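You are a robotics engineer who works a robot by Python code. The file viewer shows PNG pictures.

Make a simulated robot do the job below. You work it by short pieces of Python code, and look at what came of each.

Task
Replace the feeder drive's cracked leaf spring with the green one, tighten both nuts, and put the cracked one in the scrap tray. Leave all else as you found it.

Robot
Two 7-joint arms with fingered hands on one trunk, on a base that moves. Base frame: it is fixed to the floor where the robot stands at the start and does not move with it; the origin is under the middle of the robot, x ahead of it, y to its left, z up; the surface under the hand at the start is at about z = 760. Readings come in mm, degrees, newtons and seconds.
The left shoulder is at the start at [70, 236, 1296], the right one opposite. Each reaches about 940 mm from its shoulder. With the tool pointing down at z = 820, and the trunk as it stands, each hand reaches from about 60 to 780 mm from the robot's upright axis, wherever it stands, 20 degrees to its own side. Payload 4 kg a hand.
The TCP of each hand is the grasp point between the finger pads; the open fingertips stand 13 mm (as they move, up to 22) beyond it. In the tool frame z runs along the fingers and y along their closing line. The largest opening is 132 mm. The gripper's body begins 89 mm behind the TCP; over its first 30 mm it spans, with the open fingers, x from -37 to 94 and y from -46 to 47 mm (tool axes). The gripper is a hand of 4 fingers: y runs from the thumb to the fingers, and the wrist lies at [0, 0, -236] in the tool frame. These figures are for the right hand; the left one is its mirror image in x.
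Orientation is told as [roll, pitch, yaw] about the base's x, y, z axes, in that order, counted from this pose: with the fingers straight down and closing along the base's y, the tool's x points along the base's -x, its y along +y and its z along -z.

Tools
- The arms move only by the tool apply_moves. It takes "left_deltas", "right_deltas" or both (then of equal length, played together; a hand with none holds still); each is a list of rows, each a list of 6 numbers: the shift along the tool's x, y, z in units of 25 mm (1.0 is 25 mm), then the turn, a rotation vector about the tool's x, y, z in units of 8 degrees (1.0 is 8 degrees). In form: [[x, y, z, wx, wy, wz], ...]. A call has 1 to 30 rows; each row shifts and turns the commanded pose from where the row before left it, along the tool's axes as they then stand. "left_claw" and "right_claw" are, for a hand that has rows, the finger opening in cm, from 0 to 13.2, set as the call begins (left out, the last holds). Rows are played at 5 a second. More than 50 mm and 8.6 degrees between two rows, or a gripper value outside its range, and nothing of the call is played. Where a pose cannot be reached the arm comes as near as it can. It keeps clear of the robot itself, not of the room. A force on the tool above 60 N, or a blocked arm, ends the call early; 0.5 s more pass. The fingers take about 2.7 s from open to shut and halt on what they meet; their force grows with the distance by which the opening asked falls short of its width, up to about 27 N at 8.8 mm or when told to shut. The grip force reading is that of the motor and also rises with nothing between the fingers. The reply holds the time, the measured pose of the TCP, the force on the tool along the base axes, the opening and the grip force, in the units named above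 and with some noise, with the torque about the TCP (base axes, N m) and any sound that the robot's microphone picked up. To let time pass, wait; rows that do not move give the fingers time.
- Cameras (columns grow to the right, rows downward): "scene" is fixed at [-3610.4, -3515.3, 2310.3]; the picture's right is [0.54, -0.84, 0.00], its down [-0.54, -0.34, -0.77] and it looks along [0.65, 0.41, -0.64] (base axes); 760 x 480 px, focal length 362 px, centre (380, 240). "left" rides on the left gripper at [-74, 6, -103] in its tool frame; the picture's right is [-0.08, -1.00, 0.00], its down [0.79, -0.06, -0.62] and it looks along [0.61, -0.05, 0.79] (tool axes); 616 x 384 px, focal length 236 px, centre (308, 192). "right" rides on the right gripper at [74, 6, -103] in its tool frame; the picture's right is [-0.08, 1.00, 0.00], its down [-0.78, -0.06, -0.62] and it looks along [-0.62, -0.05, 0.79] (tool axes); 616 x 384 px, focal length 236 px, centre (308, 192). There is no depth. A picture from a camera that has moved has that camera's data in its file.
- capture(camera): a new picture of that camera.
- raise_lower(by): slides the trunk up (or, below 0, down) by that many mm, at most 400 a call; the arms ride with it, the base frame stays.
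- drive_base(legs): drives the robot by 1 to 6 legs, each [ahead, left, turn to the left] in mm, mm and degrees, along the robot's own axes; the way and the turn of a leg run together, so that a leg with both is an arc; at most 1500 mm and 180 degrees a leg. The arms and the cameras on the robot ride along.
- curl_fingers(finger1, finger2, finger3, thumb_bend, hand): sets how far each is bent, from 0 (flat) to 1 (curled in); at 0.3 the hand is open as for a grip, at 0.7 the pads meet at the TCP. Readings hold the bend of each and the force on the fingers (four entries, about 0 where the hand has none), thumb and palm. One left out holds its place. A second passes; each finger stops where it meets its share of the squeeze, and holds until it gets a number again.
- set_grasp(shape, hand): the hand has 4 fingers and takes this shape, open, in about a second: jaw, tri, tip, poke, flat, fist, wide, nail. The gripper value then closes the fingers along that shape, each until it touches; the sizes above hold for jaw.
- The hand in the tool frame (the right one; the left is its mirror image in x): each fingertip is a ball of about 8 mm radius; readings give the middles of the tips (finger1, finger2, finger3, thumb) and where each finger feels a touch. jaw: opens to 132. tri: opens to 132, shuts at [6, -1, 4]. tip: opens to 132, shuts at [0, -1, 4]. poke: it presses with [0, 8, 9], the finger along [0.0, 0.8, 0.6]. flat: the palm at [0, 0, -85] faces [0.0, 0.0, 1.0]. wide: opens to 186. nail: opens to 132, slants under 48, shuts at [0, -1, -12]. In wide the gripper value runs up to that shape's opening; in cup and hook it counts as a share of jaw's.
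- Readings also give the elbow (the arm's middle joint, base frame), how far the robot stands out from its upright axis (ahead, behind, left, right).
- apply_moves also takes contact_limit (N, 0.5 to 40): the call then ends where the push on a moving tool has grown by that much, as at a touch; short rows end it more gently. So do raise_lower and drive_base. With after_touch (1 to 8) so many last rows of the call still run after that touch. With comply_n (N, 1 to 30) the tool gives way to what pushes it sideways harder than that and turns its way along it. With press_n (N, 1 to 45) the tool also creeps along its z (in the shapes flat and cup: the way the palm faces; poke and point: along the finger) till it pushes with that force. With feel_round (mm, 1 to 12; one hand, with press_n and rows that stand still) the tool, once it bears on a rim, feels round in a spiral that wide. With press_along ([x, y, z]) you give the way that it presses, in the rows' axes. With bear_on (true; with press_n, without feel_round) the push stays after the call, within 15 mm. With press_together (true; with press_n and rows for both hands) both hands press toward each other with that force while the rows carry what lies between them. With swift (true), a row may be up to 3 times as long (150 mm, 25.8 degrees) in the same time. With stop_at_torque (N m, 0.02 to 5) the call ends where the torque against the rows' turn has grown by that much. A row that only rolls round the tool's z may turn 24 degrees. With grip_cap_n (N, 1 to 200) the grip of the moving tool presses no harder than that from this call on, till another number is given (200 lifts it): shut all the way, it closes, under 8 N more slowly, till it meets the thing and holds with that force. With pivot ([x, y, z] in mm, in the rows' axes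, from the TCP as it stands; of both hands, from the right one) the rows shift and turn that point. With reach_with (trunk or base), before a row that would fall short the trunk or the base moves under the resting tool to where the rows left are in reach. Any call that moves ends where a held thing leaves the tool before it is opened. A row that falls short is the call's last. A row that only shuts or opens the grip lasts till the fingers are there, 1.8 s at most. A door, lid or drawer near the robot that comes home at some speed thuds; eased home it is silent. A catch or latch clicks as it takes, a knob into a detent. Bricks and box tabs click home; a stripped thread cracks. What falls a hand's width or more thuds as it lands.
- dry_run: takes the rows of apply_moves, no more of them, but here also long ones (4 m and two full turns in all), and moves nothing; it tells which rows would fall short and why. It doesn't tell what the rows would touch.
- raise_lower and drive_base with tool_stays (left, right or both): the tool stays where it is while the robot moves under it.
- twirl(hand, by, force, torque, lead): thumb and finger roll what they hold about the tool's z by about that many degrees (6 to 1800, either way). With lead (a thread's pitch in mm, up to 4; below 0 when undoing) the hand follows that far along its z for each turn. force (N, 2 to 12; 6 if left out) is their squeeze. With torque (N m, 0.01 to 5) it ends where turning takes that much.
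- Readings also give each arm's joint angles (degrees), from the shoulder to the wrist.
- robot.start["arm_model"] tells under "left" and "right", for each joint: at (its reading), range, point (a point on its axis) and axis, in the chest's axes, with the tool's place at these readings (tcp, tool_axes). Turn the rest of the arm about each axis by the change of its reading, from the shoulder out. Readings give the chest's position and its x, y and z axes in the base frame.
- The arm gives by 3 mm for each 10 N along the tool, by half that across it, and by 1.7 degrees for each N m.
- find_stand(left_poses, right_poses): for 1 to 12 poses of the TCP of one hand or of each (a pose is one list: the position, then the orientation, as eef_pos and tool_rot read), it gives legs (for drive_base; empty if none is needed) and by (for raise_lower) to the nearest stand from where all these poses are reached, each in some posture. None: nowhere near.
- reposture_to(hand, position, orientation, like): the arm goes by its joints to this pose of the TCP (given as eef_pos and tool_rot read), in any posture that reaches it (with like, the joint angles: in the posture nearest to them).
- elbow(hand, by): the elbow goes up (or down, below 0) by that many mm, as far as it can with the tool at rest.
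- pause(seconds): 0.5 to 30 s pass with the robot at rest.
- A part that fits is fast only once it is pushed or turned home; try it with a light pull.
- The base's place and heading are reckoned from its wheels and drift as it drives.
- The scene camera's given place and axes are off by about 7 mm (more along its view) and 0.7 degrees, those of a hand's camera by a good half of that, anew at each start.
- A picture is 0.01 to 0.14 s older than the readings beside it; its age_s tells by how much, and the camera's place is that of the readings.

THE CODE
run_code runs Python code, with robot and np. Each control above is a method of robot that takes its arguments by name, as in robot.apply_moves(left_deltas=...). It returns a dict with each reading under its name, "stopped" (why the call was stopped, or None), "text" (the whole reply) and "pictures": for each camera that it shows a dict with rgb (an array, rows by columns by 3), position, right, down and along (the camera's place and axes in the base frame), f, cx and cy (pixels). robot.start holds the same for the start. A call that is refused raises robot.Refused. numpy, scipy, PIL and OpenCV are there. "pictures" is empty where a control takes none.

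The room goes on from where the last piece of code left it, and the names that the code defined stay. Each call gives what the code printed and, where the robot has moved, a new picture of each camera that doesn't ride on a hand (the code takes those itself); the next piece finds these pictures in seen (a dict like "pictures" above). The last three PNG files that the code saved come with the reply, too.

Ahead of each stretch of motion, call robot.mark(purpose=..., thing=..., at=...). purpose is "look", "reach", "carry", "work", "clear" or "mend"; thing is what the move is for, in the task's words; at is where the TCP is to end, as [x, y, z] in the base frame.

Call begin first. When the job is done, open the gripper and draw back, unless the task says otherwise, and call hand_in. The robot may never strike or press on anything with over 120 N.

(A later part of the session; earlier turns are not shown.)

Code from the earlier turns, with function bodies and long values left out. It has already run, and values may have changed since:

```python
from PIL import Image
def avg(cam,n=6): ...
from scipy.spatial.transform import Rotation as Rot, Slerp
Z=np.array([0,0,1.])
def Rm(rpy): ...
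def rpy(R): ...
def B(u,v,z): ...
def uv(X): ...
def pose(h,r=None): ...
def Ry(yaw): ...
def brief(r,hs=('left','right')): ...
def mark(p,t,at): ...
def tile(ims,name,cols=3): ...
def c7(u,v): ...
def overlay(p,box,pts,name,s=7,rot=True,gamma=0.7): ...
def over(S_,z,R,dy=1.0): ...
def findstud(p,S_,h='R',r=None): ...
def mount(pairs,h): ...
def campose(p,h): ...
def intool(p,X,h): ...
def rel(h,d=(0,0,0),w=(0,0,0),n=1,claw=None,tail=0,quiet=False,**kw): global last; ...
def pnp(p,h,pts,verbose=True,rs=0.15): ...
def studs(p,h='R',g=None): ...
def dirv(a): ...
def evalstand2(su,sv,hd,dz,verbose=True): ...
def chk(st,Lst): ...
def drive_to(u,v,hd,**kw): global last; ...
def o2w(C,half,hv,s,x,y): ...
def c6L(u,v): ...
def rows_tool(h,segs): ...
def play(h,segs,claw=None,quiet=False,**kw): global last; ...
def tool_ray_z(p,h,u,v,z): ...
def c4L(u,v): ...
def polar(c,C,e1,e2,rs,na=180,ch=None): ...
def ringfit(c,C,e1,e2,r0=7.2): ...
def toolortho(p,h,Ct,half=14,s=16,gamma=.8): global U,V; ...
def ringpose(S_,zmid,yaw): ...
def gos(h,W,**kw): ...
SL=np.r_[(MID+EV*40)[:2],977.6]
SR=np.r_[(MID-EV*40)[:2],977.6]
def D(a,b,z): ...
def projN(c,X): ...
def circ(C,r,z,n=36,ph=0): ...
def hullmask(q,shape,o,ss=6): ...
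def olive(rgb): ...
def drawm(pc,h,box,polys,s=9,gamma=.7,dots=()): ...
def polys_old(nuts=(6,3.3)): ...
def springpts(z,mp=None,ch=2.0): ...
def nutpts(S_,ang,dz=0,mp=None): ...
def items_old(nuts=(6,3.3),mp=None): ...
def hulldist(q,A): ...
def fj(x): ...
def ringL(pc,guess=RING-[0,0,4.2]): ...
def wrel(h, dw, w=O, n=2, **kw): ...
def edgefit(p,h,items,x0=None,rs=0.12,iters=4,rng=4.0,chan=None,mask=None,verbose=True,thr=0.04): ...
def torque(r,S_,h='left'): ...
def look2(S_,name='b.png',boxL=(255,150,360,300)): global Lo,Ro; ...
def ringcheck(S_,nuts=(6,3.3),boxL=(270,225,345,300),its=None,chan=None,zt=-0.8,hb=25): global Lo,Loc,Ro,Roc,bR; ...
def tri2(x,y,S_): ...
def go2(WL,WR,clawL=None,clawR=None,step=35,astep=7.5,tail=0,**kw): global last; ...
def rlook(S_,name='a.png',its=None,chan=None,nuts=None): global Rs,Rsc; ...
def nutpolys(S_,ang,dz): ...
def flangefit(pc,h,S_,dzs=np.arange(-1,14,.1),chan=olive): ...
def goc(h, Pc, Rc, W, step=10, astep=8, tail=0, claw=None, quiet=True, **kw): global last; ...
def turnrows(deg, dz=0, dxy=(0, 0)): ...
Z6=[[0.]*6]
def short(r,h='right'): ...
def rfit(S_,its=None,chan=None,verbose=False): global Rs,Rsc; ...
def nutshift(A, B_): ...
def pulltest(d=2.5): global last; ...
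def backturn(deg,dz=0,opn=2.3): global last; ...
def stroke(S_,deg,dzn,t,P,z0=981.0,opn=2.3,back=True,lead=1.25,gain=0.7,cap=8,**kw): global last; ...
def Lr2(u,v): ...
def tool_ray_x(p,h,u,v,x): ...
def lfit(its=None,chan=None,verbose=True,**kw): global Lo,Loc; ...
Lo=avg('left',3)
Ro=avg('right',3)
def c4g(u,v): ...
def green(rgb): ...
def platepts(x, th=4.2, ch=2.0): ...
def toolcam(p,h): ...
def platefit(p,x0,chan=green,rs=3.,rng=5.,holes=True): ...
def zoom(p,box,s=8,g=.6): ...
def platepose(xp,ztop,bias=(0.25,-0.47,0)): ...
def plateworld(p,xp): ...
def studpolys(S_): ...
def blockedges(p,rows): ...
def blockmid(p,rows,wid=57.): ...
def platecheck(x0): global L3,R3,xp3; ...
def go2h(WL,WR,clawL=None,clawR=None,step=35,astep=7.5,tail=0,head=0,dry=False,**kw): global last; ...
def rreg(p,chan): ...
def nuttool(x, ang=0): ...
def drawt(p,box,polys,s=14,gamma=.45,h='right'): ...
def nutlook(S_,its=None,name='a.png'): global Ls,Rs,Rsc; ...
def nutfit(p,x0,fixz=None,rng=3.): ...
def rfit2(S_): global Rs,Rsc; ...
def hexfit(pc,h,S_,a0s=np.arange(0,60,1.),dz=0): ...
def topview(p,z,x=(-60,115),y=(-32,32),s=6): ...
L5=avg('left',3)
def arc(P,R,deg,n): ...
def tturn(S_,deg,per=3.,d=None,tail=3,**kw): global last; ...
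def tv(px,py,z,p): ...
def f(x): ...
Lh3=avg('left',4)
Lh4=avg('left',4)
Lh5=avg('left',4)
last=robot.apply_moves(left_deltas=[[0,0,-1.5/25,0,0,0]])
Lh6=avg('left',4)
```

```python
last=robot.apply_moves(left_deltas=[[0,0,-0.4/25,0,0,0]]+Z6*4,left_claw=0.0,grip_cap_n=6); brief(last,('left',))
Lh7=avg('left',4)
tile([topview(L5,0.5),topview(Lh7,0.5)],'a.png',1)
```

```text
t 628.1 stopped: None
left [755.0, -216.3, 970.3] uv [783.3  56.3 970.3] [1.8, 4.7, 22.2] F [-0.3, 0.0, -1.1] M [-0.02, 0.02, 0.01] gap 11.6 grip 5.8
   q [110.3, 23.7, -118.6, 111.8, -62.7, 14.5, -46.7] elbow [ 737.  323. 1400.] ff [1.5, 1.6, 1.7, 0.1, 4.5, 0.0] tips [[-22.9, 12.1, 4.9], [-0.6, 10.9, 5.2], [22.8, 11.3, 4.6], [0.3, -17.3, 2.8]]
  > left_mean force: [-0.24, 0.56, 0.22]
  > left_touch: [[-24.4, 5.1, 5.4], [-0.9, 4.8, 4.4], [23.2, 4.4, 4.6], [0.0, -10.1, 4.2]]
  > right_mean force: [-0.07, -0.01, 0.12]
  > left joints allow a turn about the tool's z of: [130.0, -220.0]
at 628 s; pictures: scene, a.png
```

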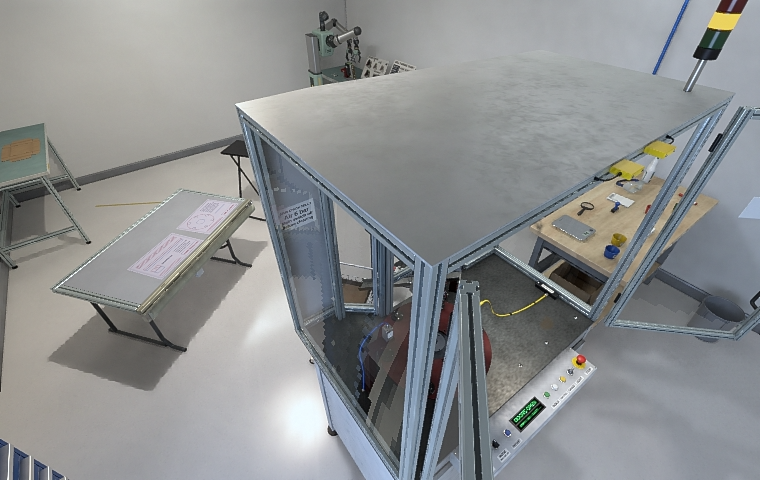

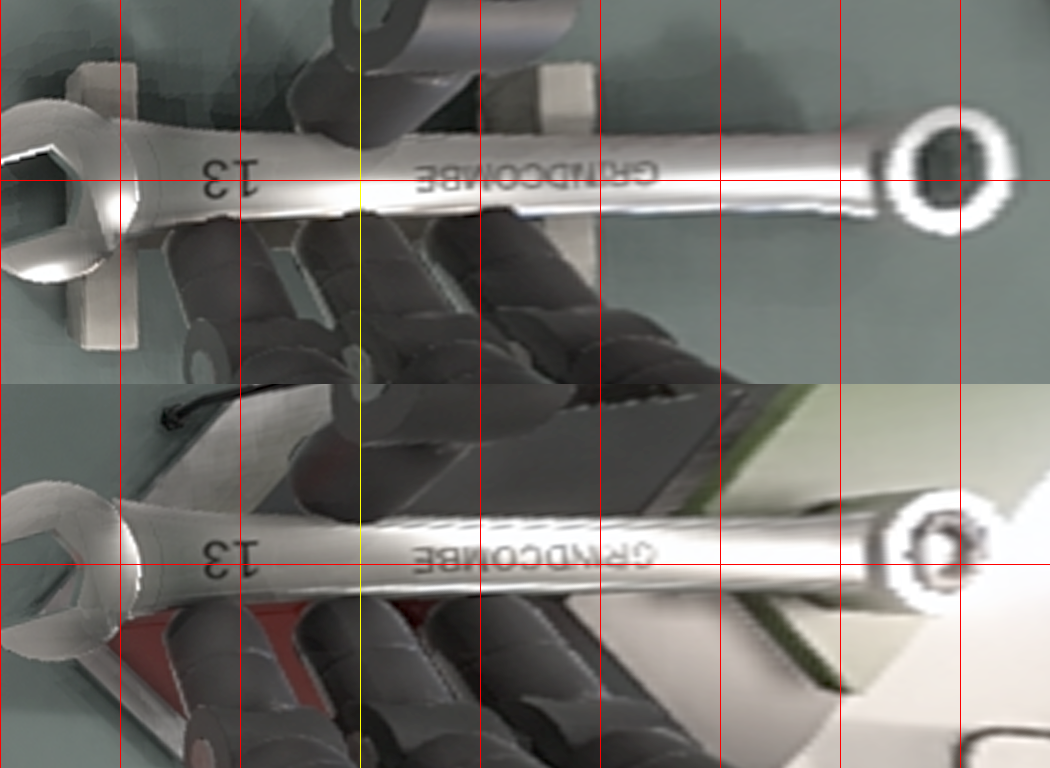

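```python
last=robot.apply_moves(left_deltas=Z6*2,left_claw=0.0,grip_cap_n=14); short(last,'left')
if max(abs(x[2]-4.3) for x in last['left_touch'] if x is not None)<2.2:
    last=robot.apply_moves(left_deltas=Z6*3,left_claw=0.0,grip_cap_n=200); brief(last,('left',))
Lh7=avg('left',4)
tile([topview(L5,0.5),topview(Lh7,0.5)],'a.png',1)
```

```text
t 628.6 None uv [783.3  56.3 970.2] yaw 42.3 F [-0.6, 1.0, -0.6] Mz 0.03 gap 11.7 ff 3.8 11.2 j7 -46.7 [[-23.8, 5.5, 5.1], [0.0, 4.2, 4.4], [23.0, 4.4, 5.0], [-0.1, -8.4, 3.2]]
t 629.3 stopped: None
left [754.9, -216.4, 970.2] uv [783.3  56.2 970.2] [1.8, 4.7, 22.2] F [-0.7, 0.6, 0.6] M [0.0, 0.01, 0.02] gap 12.4 grip 26.4
   q [110.3, 23.7, -118.6, 111.7, -62.7, 14.5, -46.7] elbow [ 737.  323. 1400.] ff [7.6, 7.6, 7.7, 0.0, 22.7, 0.0] tips [[-22.8, 11.5, 4.6], [-0.6, 9.9, 4.8], [22.6, 9.8, 4.8], [0.2, -15.8, 2.0]]
  > left_mean force: [-0.57, -0.31, -0.06]
  > left_touch: [[-23.9, 5.5, 4.2], [0.5, 4.3, 3.4], [22.7, 4.2, 3.5], [0.4, -8.7, 3.7]]
  > right_mean force: [-0.2, 0.5, 0.04]
  > left joints allow a turn about the tool's z of: [130.0, -220.0]
at 629 s; pictures: scene, a.png
```

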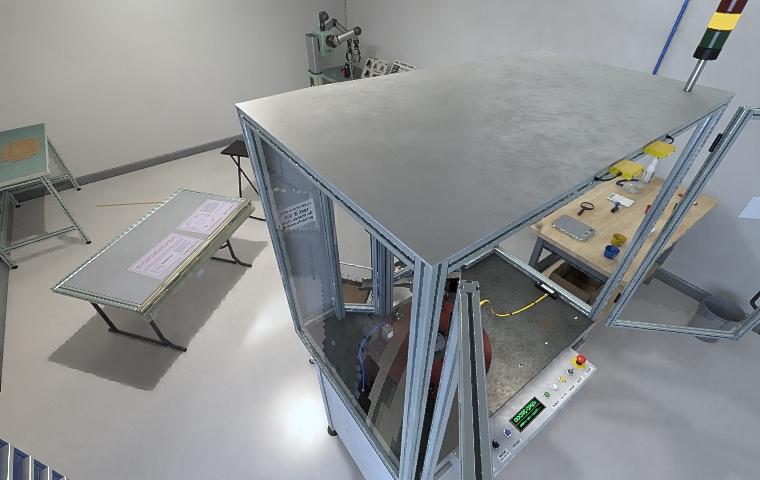

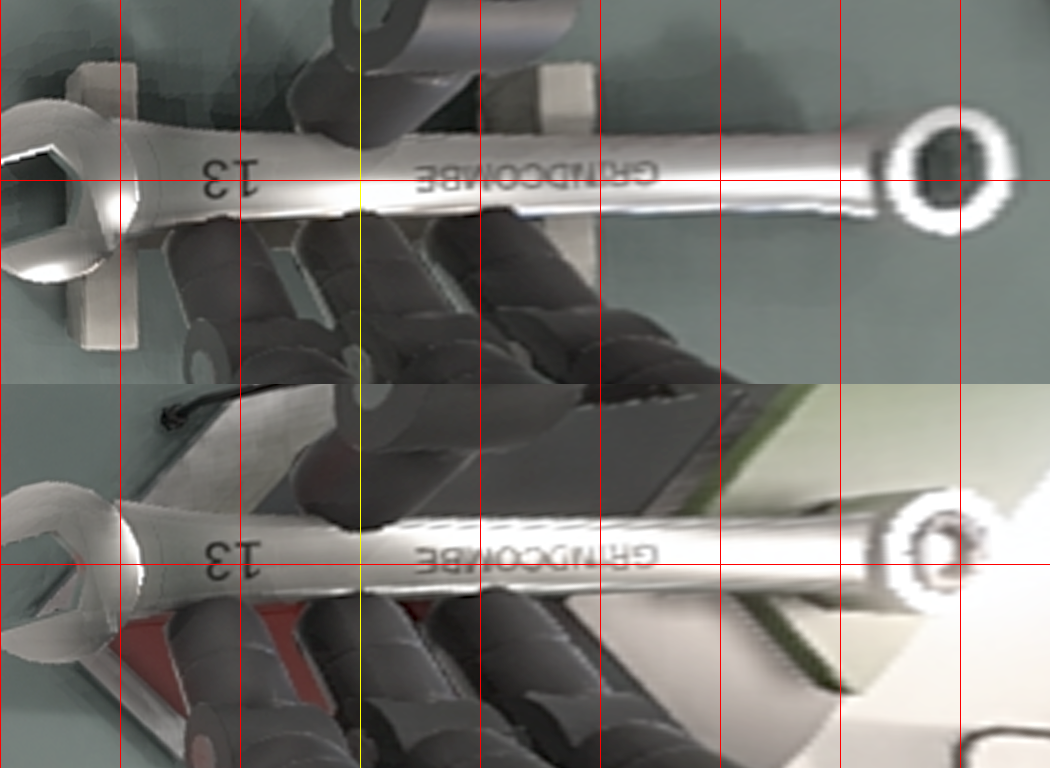

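```python
PV=[97.3,-3.7,4.5]
P,R=campose(Lh7,'left'); Rl=Ry(42.3)@Rot.from_rotvec([0,np.radians(1.5),0]).as_matrix()
w=np.degrees(Rot.from_matrix(R.T@Rl).as_rotvec()); print(w,rpy(Rl))
mark('mend','13 mm spanner',P+Z*20)
up=Rl.T@Z
rows=[[0,0,0]+[float(x) for x in w/8/3]]*3+[[float(x) for x in np.r_[up*1.2/25,0,0,0]]]*4+Z6*3
last=robot.apply_moves(left_deltas=rows,pivot=PV,contact_limit=3); brief(last,('left',))
look2(SL,'b.png'); tile([topview(L5,0.5),topview(Lo,0.5)],'a.png',1)
```

```text
[ 1.9  -3.31 -0.08] [ 0.   1.5 22.2]
t 631.5 stopped: None
left [756.4, -216.8, 981.6] uv [784.8  56.3 981.6] [-0.2, 0.9, 22.2] F [-0.7, 0.3, -2.5] M [0.11, -0.05, -0.01] gap 12.3 grip 26.6
   q [111.9, 23.3, -117.9, 115.0, -63.7, 10.9, -43.4] elbow [ 734.  319. 1407.] ff [7.5, 7.9, 8.0, 0.0, 22.7, 0.0] tips [[-22.8, 11.5, 4.6], [-0.6, 9.9, 4.8], [22.6, 9.8, 4.8], [0.2, -15.8, 2.0]]
  > left_mean force: [-1.28, 0.53, -1.97]
  > left_touch: [[-24.7, 4.8, 3.5], [-0.6, 5.4, 3.7], [23.0, 4.7, 4.7], [-0.7, -9.3, 3.3]]
  > right_mean force: [0.39, 0.12, -0.13]
  > left joints allow a turn about the tool's z of: [140.0, -220.0]
at 632 s; pictures: scene, b.png, a.png
```

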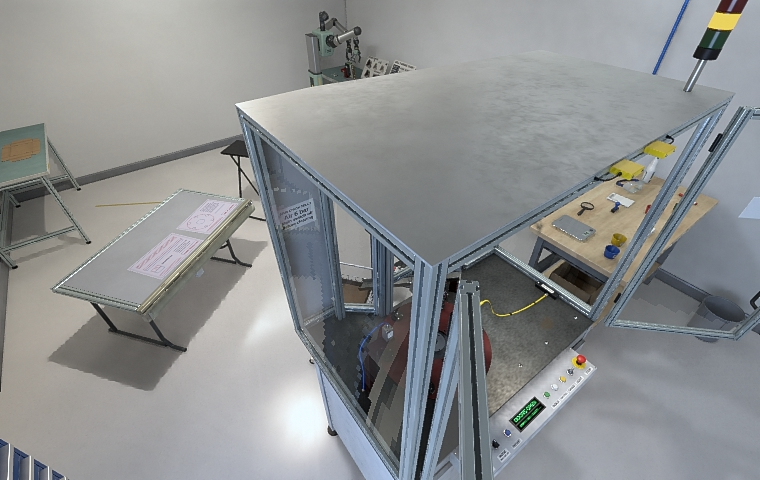

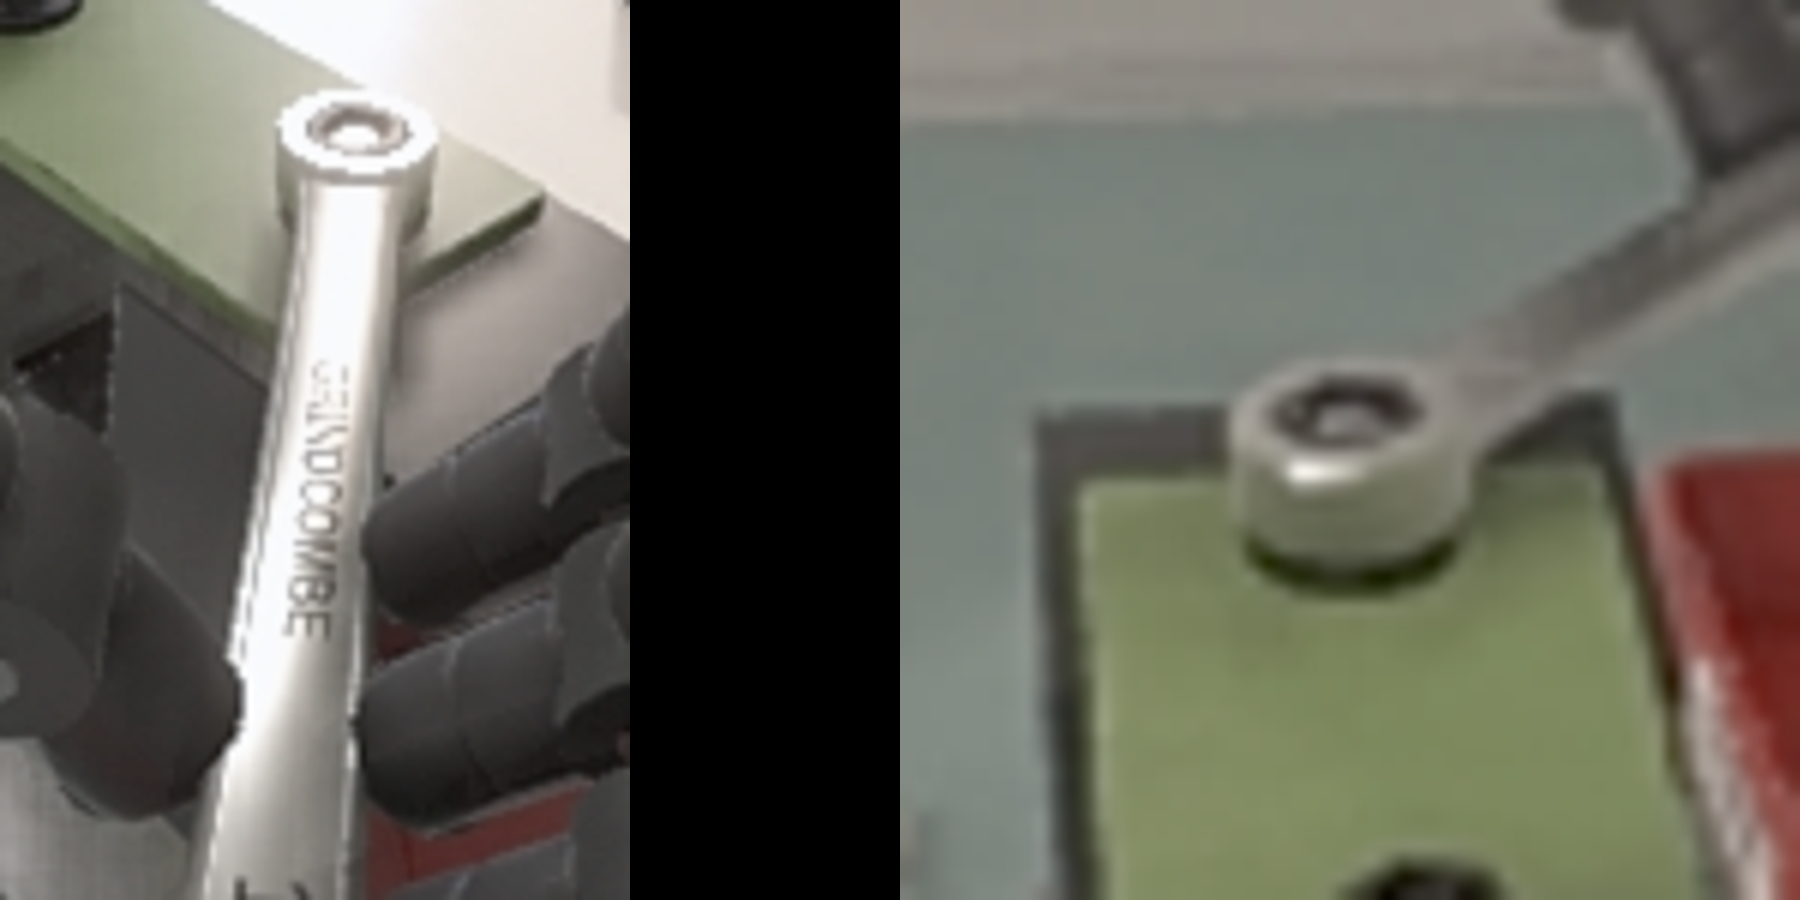

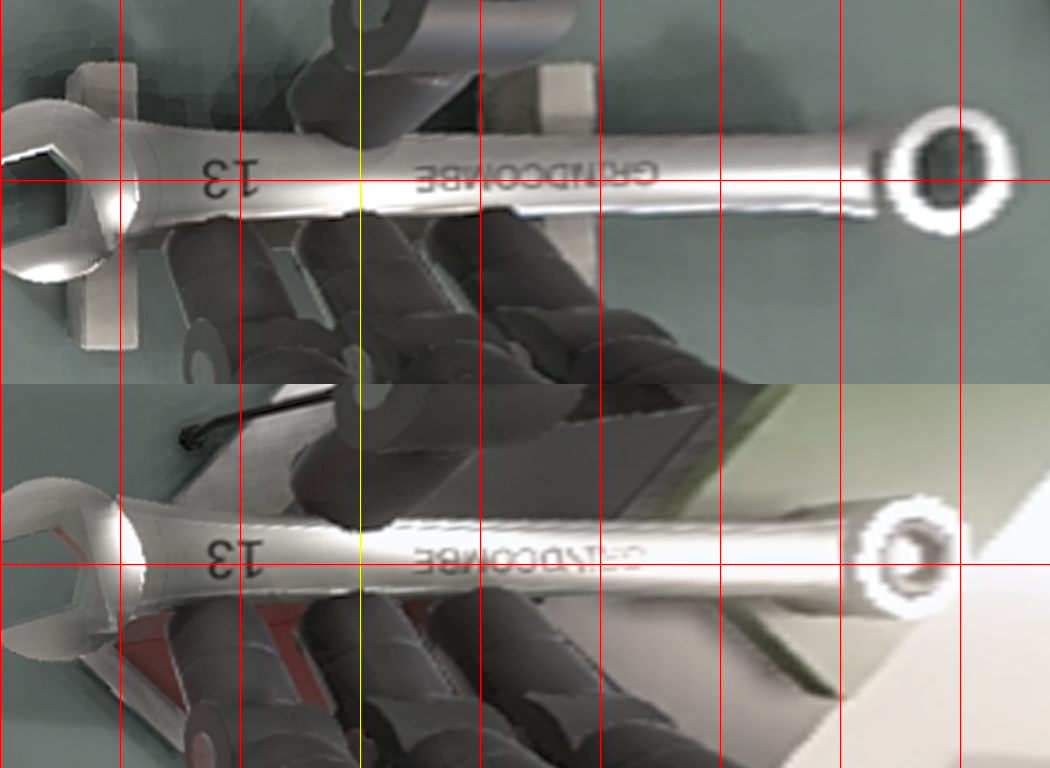

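```python
r=robot.capture(camera='left'); print([k for k in r.keys()])
def wrench(n=12):
    Fs=[];Ms=[];Ps=[]
    for i in range(n):
        r=robot.capture(camera='left'); Fs.append(r['left_contact_force']); Ms.append(r['left_moment']); Ps.append(r['left_eef_pos'])
    R=Rm(r['left_tool_rot']); F=R.T@np.mean(Fs,0); M=R.T@np.mean(Ms,0)
    Mr=M-np.cross(np.array(PV)/1000,F-[0,0,0.45])
    print('P',uv(np.mean(Ps,0)).round(1),'F tool',F.round(2),'+-',np.std(Fs,0).round(2),'M tool',M.round(3),'+-',np.std(Ms,0).round(3),'M about ring',Mr.round(3))
    return F,M
try: wrench()
except Exception as e: print('ERR',e)
```

```text
['stopped', 'text', 'taken', 'pictures']
ERR 'left_contact_force'
at 632 s; pictures: none, as the robot has not moved
```

```python
def wrench(n=4):
    global last
    Fs=[];Ms=[];Ps=[]
    for i in range(n):
        r=last=robot.pause(seconds=0.5); Fs.append(r.get('left_mean force',r['left_contact_force'])); Ms.append(r['left_moment']); Ps.append(r['left_eef_pos'])
    R=Rm(r['left_tool_rot']); F=R.T@np.mean(Fs,0); M=R.T@np.mean(Ms,0)
    Mr=M-np.cross(np.array(PV)/1000,F-[0,0,0.45])
    print('P',uv(np.mean(Ps,0)).round(1),'F tool',F.round(2),'+-',np.std(Fs,0).round(2),'M tool',M.round(3),'+-',np.std(Ms,0).round(3),'M about ring',Mr.round(3))
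    return F,M
wrench(4); look2(SL,'b.png')
```

```text
P [784.9  56.3 981.5] F tool [0.8  0.83 1.93] +- [0.08 0.18 0.14] M tool [-0.07 -0.08  0.02] +- [0.02 0.02 0.01] M about ring [-0.06  0.06 -0.07]
at 634 s; pictures: scene, b.png
```

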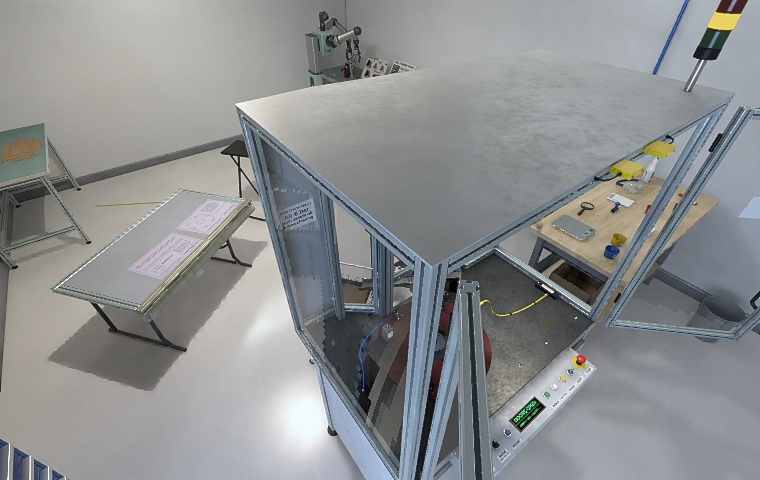

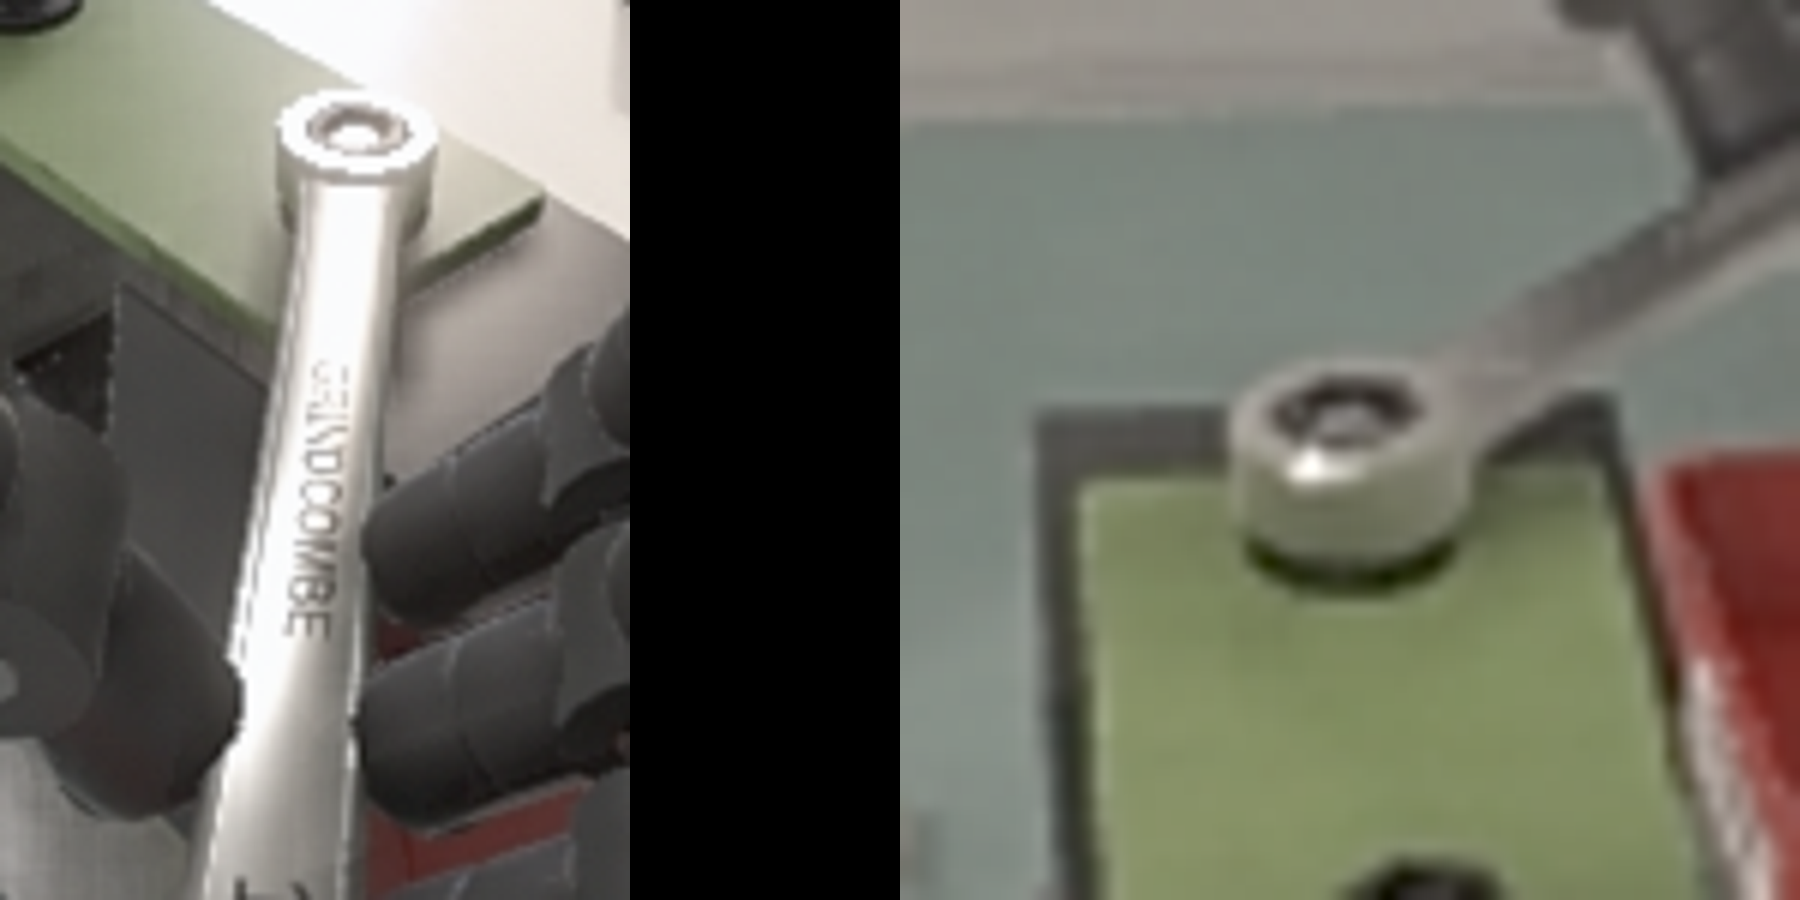

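```python
rows=[[0.4/3/25,1.2/3/25,4.5/3/25,-1.5/3/8,3.2/3/8,-0.3/3/8]]*3+Z6*3
last=robot.apply_moves(left_deltas=rows,contact_limit=4); brief(last,('left',))
wrench(2); look2(SL,'b.png'); tile([topview(L5,0.5),topview(Lo,0.5)],'a.png',1)
```

```text
t 635.0 stopped: None
left [753.6, -215.0, 977.1] uv [781.6  57.1 977.1] [1.4, 4.4, 22.6] F [0.6, -0.2, -1.2] M [-0.02, -0.04, -0.02] gap 12.4 grip 26.8
   q [110.8, 24.2, -118.0, 112.7, -63.2, 14.3, -45.8] elbow [ 735.  326. 1401.] ff [8.0, 7.7, 8.8, 0.1, 24.6, 0.1] tips [[-22.8, 11.5, 4.6], [-0.6, 9.9, 4.8], [23.4, 9.0, 5.0], [-0.2, -15.3, 2.8]]
  > left_mean force: [0.54, 0.13, -0.91]
  > left_touch: [[-23.6, 6.3, 4.1], [-0.2, 4.4, 3.8], [22.2, 3.8, 4.3], [0.1, -9.7, 2.7]]
  > right_mean force: [-0.12, 0.26, -0.23]
  > left joints allow a turn about the tool's z of: [130.0, -220.0]
P [781.6  57.1 977.2] F tool [-0.25  0.1   0.65] +- [0.25 0.07 0.15] M tool [-0.   -0.03  0.03] +- [0.   0.01 0.  ] M about ring [-0.   -0.01  0.02]
at 636 s; pictures: scene, b.png, a.png
```

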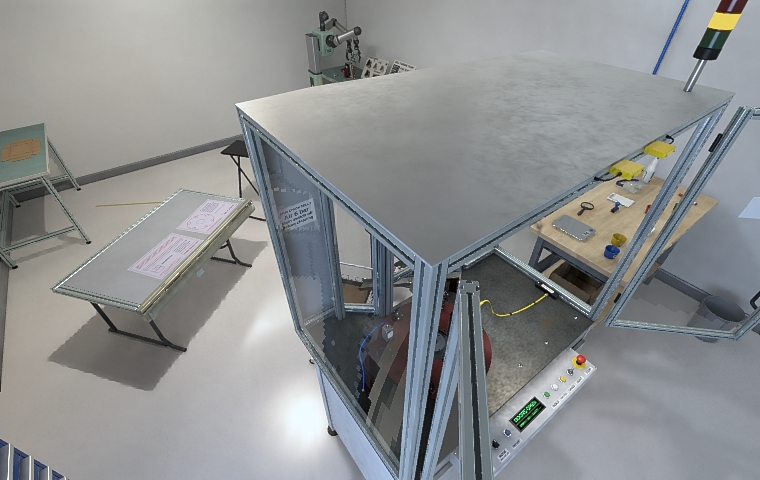

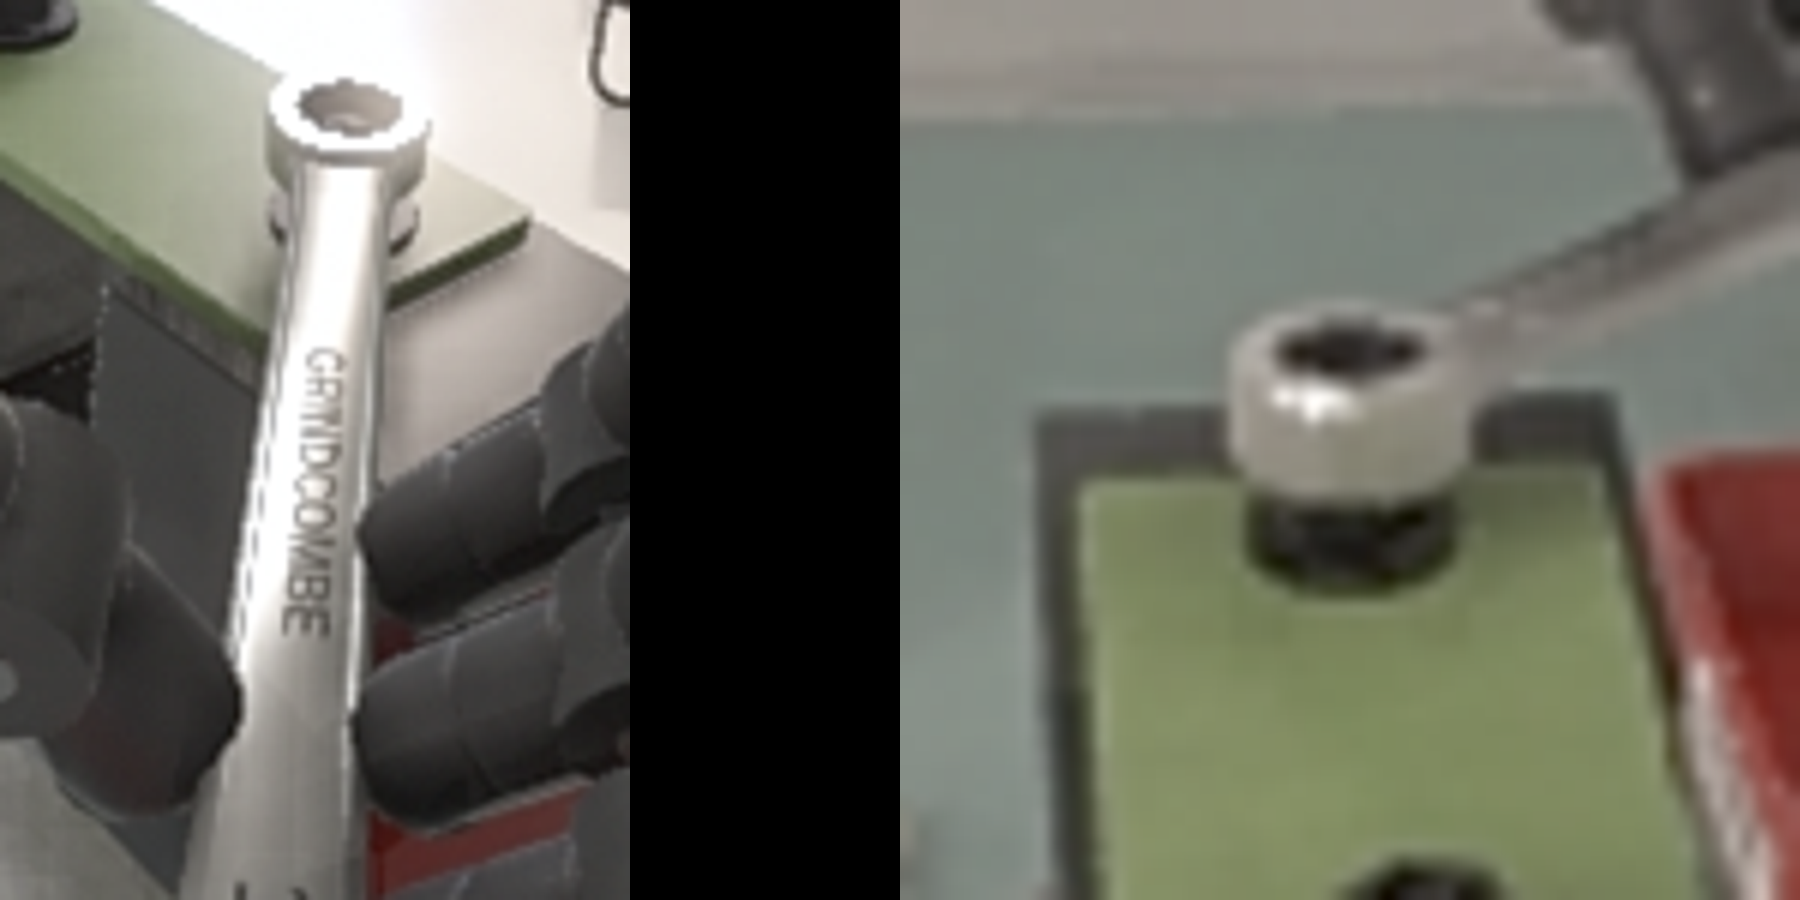

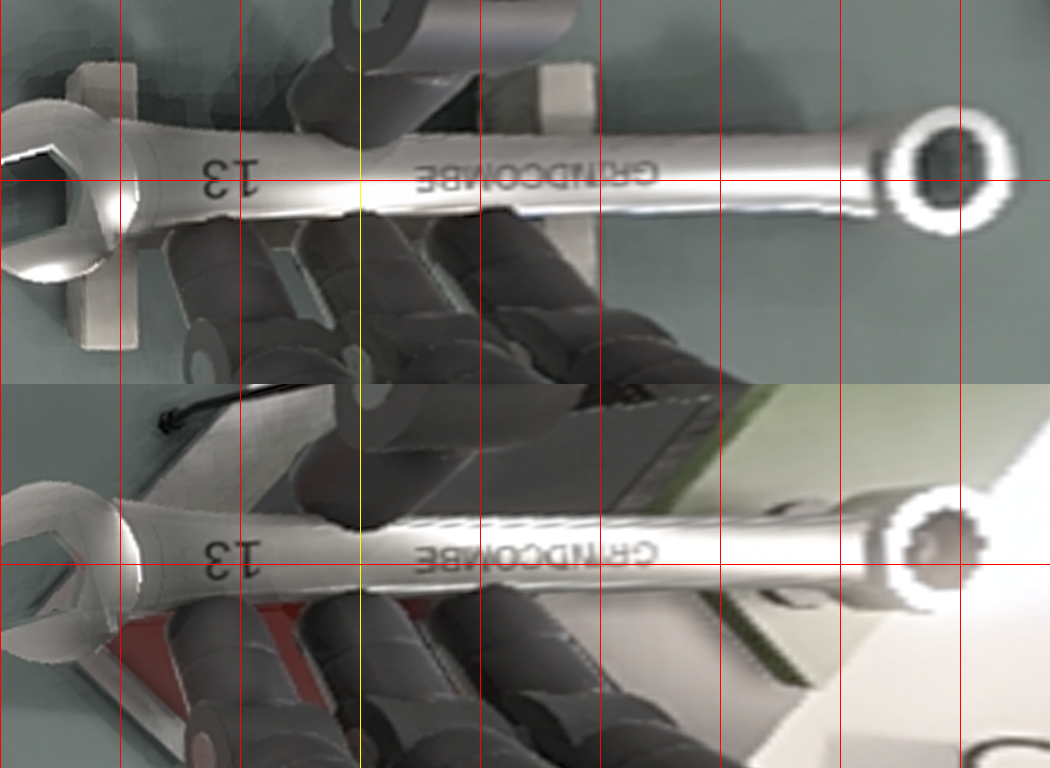

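```python
P,R=pose('left'); up=R.T@Z; mark('clear','left nut',P+Z*18)
rows=[[float(x) for x in np.r_[up*d/25,0,0,0]] for d in (1.5,1.5,2,2,3,4,4)]
last=robot.apply_moves(left_deltas=rows,contact_limit=3); brief(last,('left',))
look2(SL,'b.png'); tile([topview(L5,0.5),topview(Lo,0.5)],'a.png',1)
```

```text
t 637.8 stopped: None
left [754.5, -214.7, 996.3] uv [782.3  57.7 996.3] [1.4, 4.4, 22.6] F [1.0, 0.3, -1.2] M [-0.01, -0.01, -0.02] gap 12.3 grip 26.7
   q [112.6, 24.9, -116.8, 113.4, -64.5, 16.2, -45.6] elbow [ 731.  331. 1414.] ff [8.0, 7.7, 8.6, 0.0, 24.2, 0.1] tips [[-22.8, 11.5, 4.6], [-0.1, 10.3, 4.2], [23.2, 9.1, 3.6], [-0.2, -15.3, 2.8]]
  > left_touch: [[-24.1, 5.3, 4.4], [0.0, 3.9, 3.1], [22.9, 4.4, 4.7], [0.4, -9.4, 3.2]]
  > left joints allow a turn about the tool's z of: [130.0, -220.0]
at 638 s; pictures: scene, b.png, a.png
```

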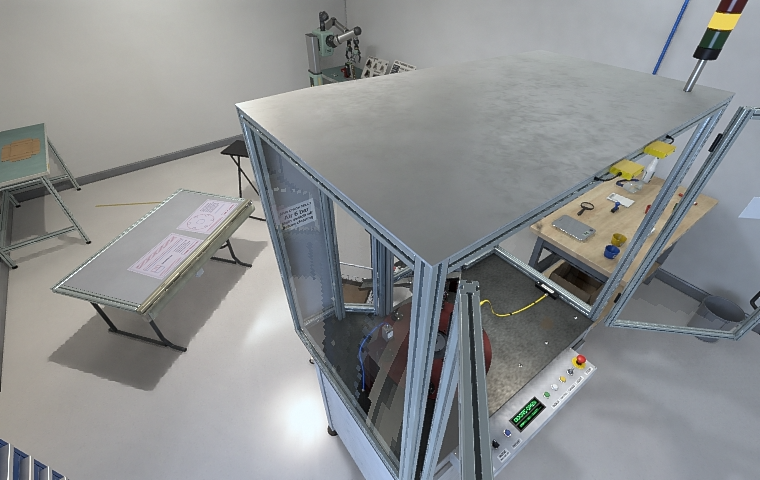

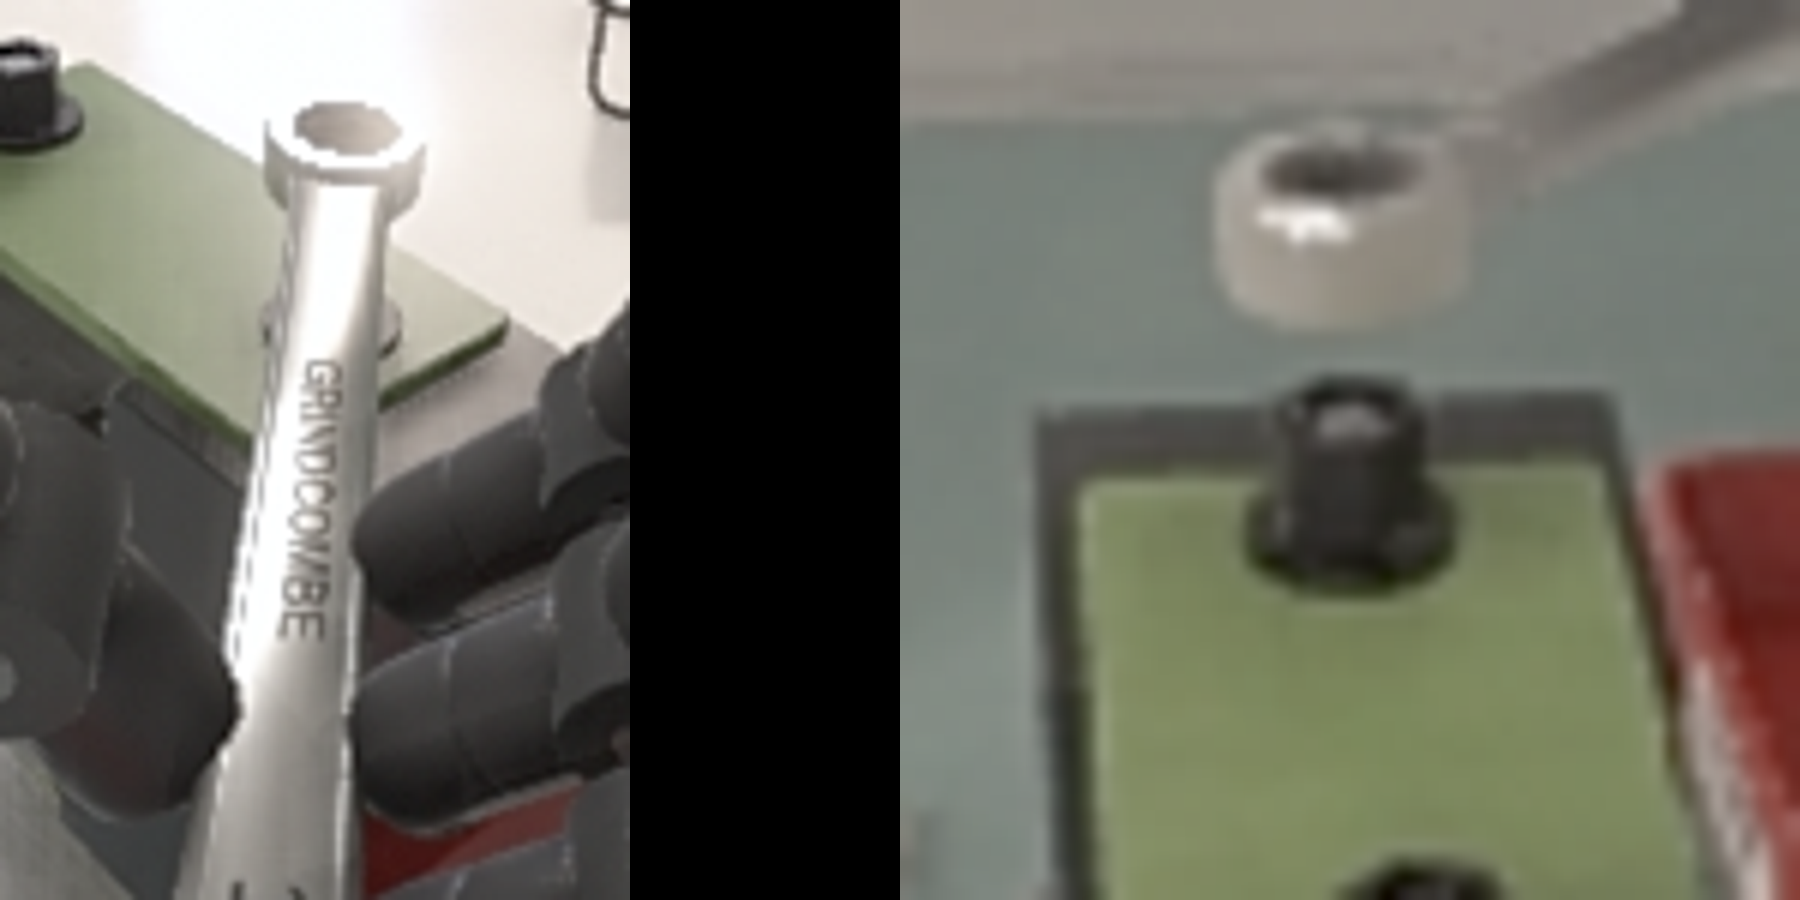

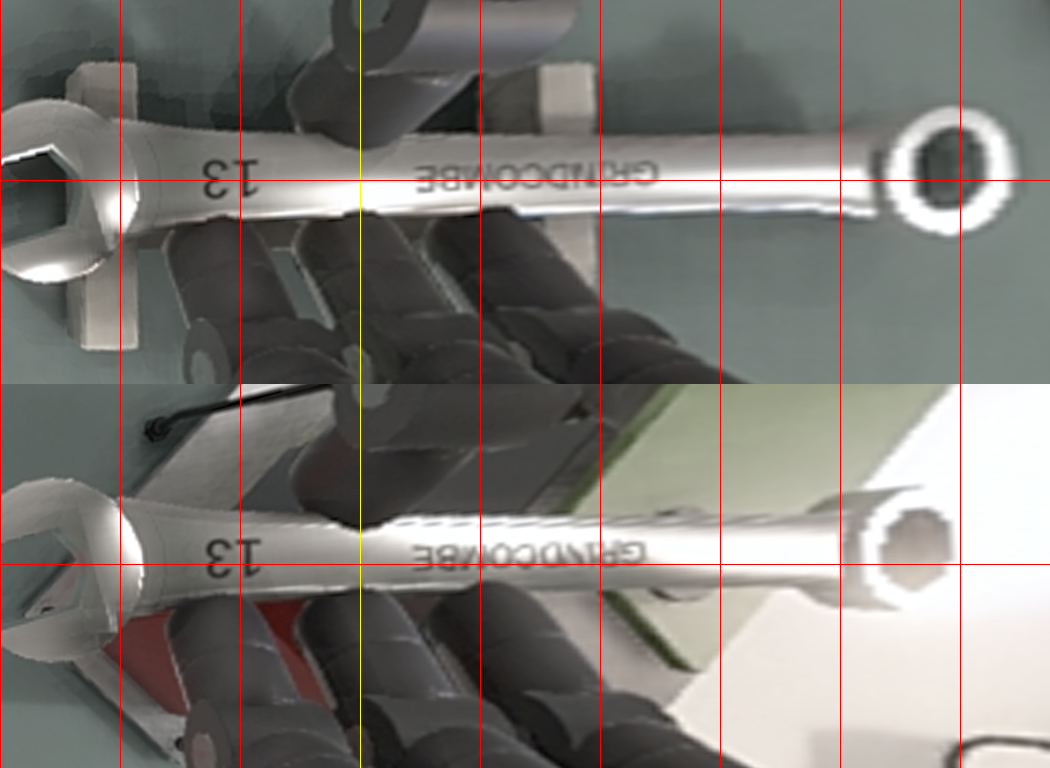

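```python
RING=np.array([97.0,-4.9,8.0]); PIT=Rot.from_rotvec([0,np.radians(2.0),0]).as_matrix()
def ringpose2(S_,zmid,yaw):
    R=Ry(yaw)@PIT; c=np.array([S_[0],S_[1],zmid]); return c-R@RING,R
PT,RT=ringpose2(SR,990,195.3); print(uv(PT))
W=[(B(742,50,1007),Ry(75)@PIT),(B(672,10,1009),Ry(120)@PIT),(B(630,-65,1006),Ry(165)@PIT),(PT+Z*3,Ry(192)@PIT),(PT,RT)]
mark('carry','13 mm spanner',PT)
r=gos('left',W,astep=8,tail=2)
if r is not None:
    NUTS=[35+3,46]
    X,qL=ringcheck(SR,nuts=(None,46),chan=green,zt=3.5,hb=25)
    Image.fromarray(Ro['rgb']).resize((1232,768),Image.BICUBIC).save('b.png')
```

```text
[ 620.15 -123.34  994.61]
t 643.8 stopped: None
left [539.5, -330.3, 994.1] uv [ 620.2 -124.8  994.1] [0.1, 1.9, 175.0] F [0.7, -0.7, -0.8] M [-0.02, 0.01, -0.04] gap 12.3 grip 27.3
   q [110.0, -10.2, -102.0, 114.7, -69.2, 10.1, 145.0] elbow [ 723.  115. 1407.] ff [7.7, 7.7, 8.4, 0.0, 24.0, 0.0] tips [[-22.8, 11.5, 4.6], [-0.1, 10.3, 4.2], [23.2, 9.1, 3.6], [-0.2, -15.3, 2.8]]
  > left_mean force: [-0.14, 0.0, -0.84]
  > left_touch: [[-24.0, 4.6, 4.1], [0.6, 4.4, 3.4], [22.9, 3.8, 5.0], [-0.4, -9.3, 2.3]]
  > right_mean force: [-0.09, 0.13, -0.16]
  > left joints allow a turn about the tool's z of: [200.0, -30.0]
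shift [ 0.73 -1.47 -0.2  -0.02  0.01 -0.02] n 128 medres 0.15
shift [-0.58 -0.16 -0.77 -0.02  0.02  0.03] n 137 medres 0.22
ring in tool [95.51 -4.75  4.5 ] ring top by left cam minus stud [-1.9  -4.06 16.72] yaw 195.0889885413837
at 644 s; pictures: scene, a.png, b.png
```

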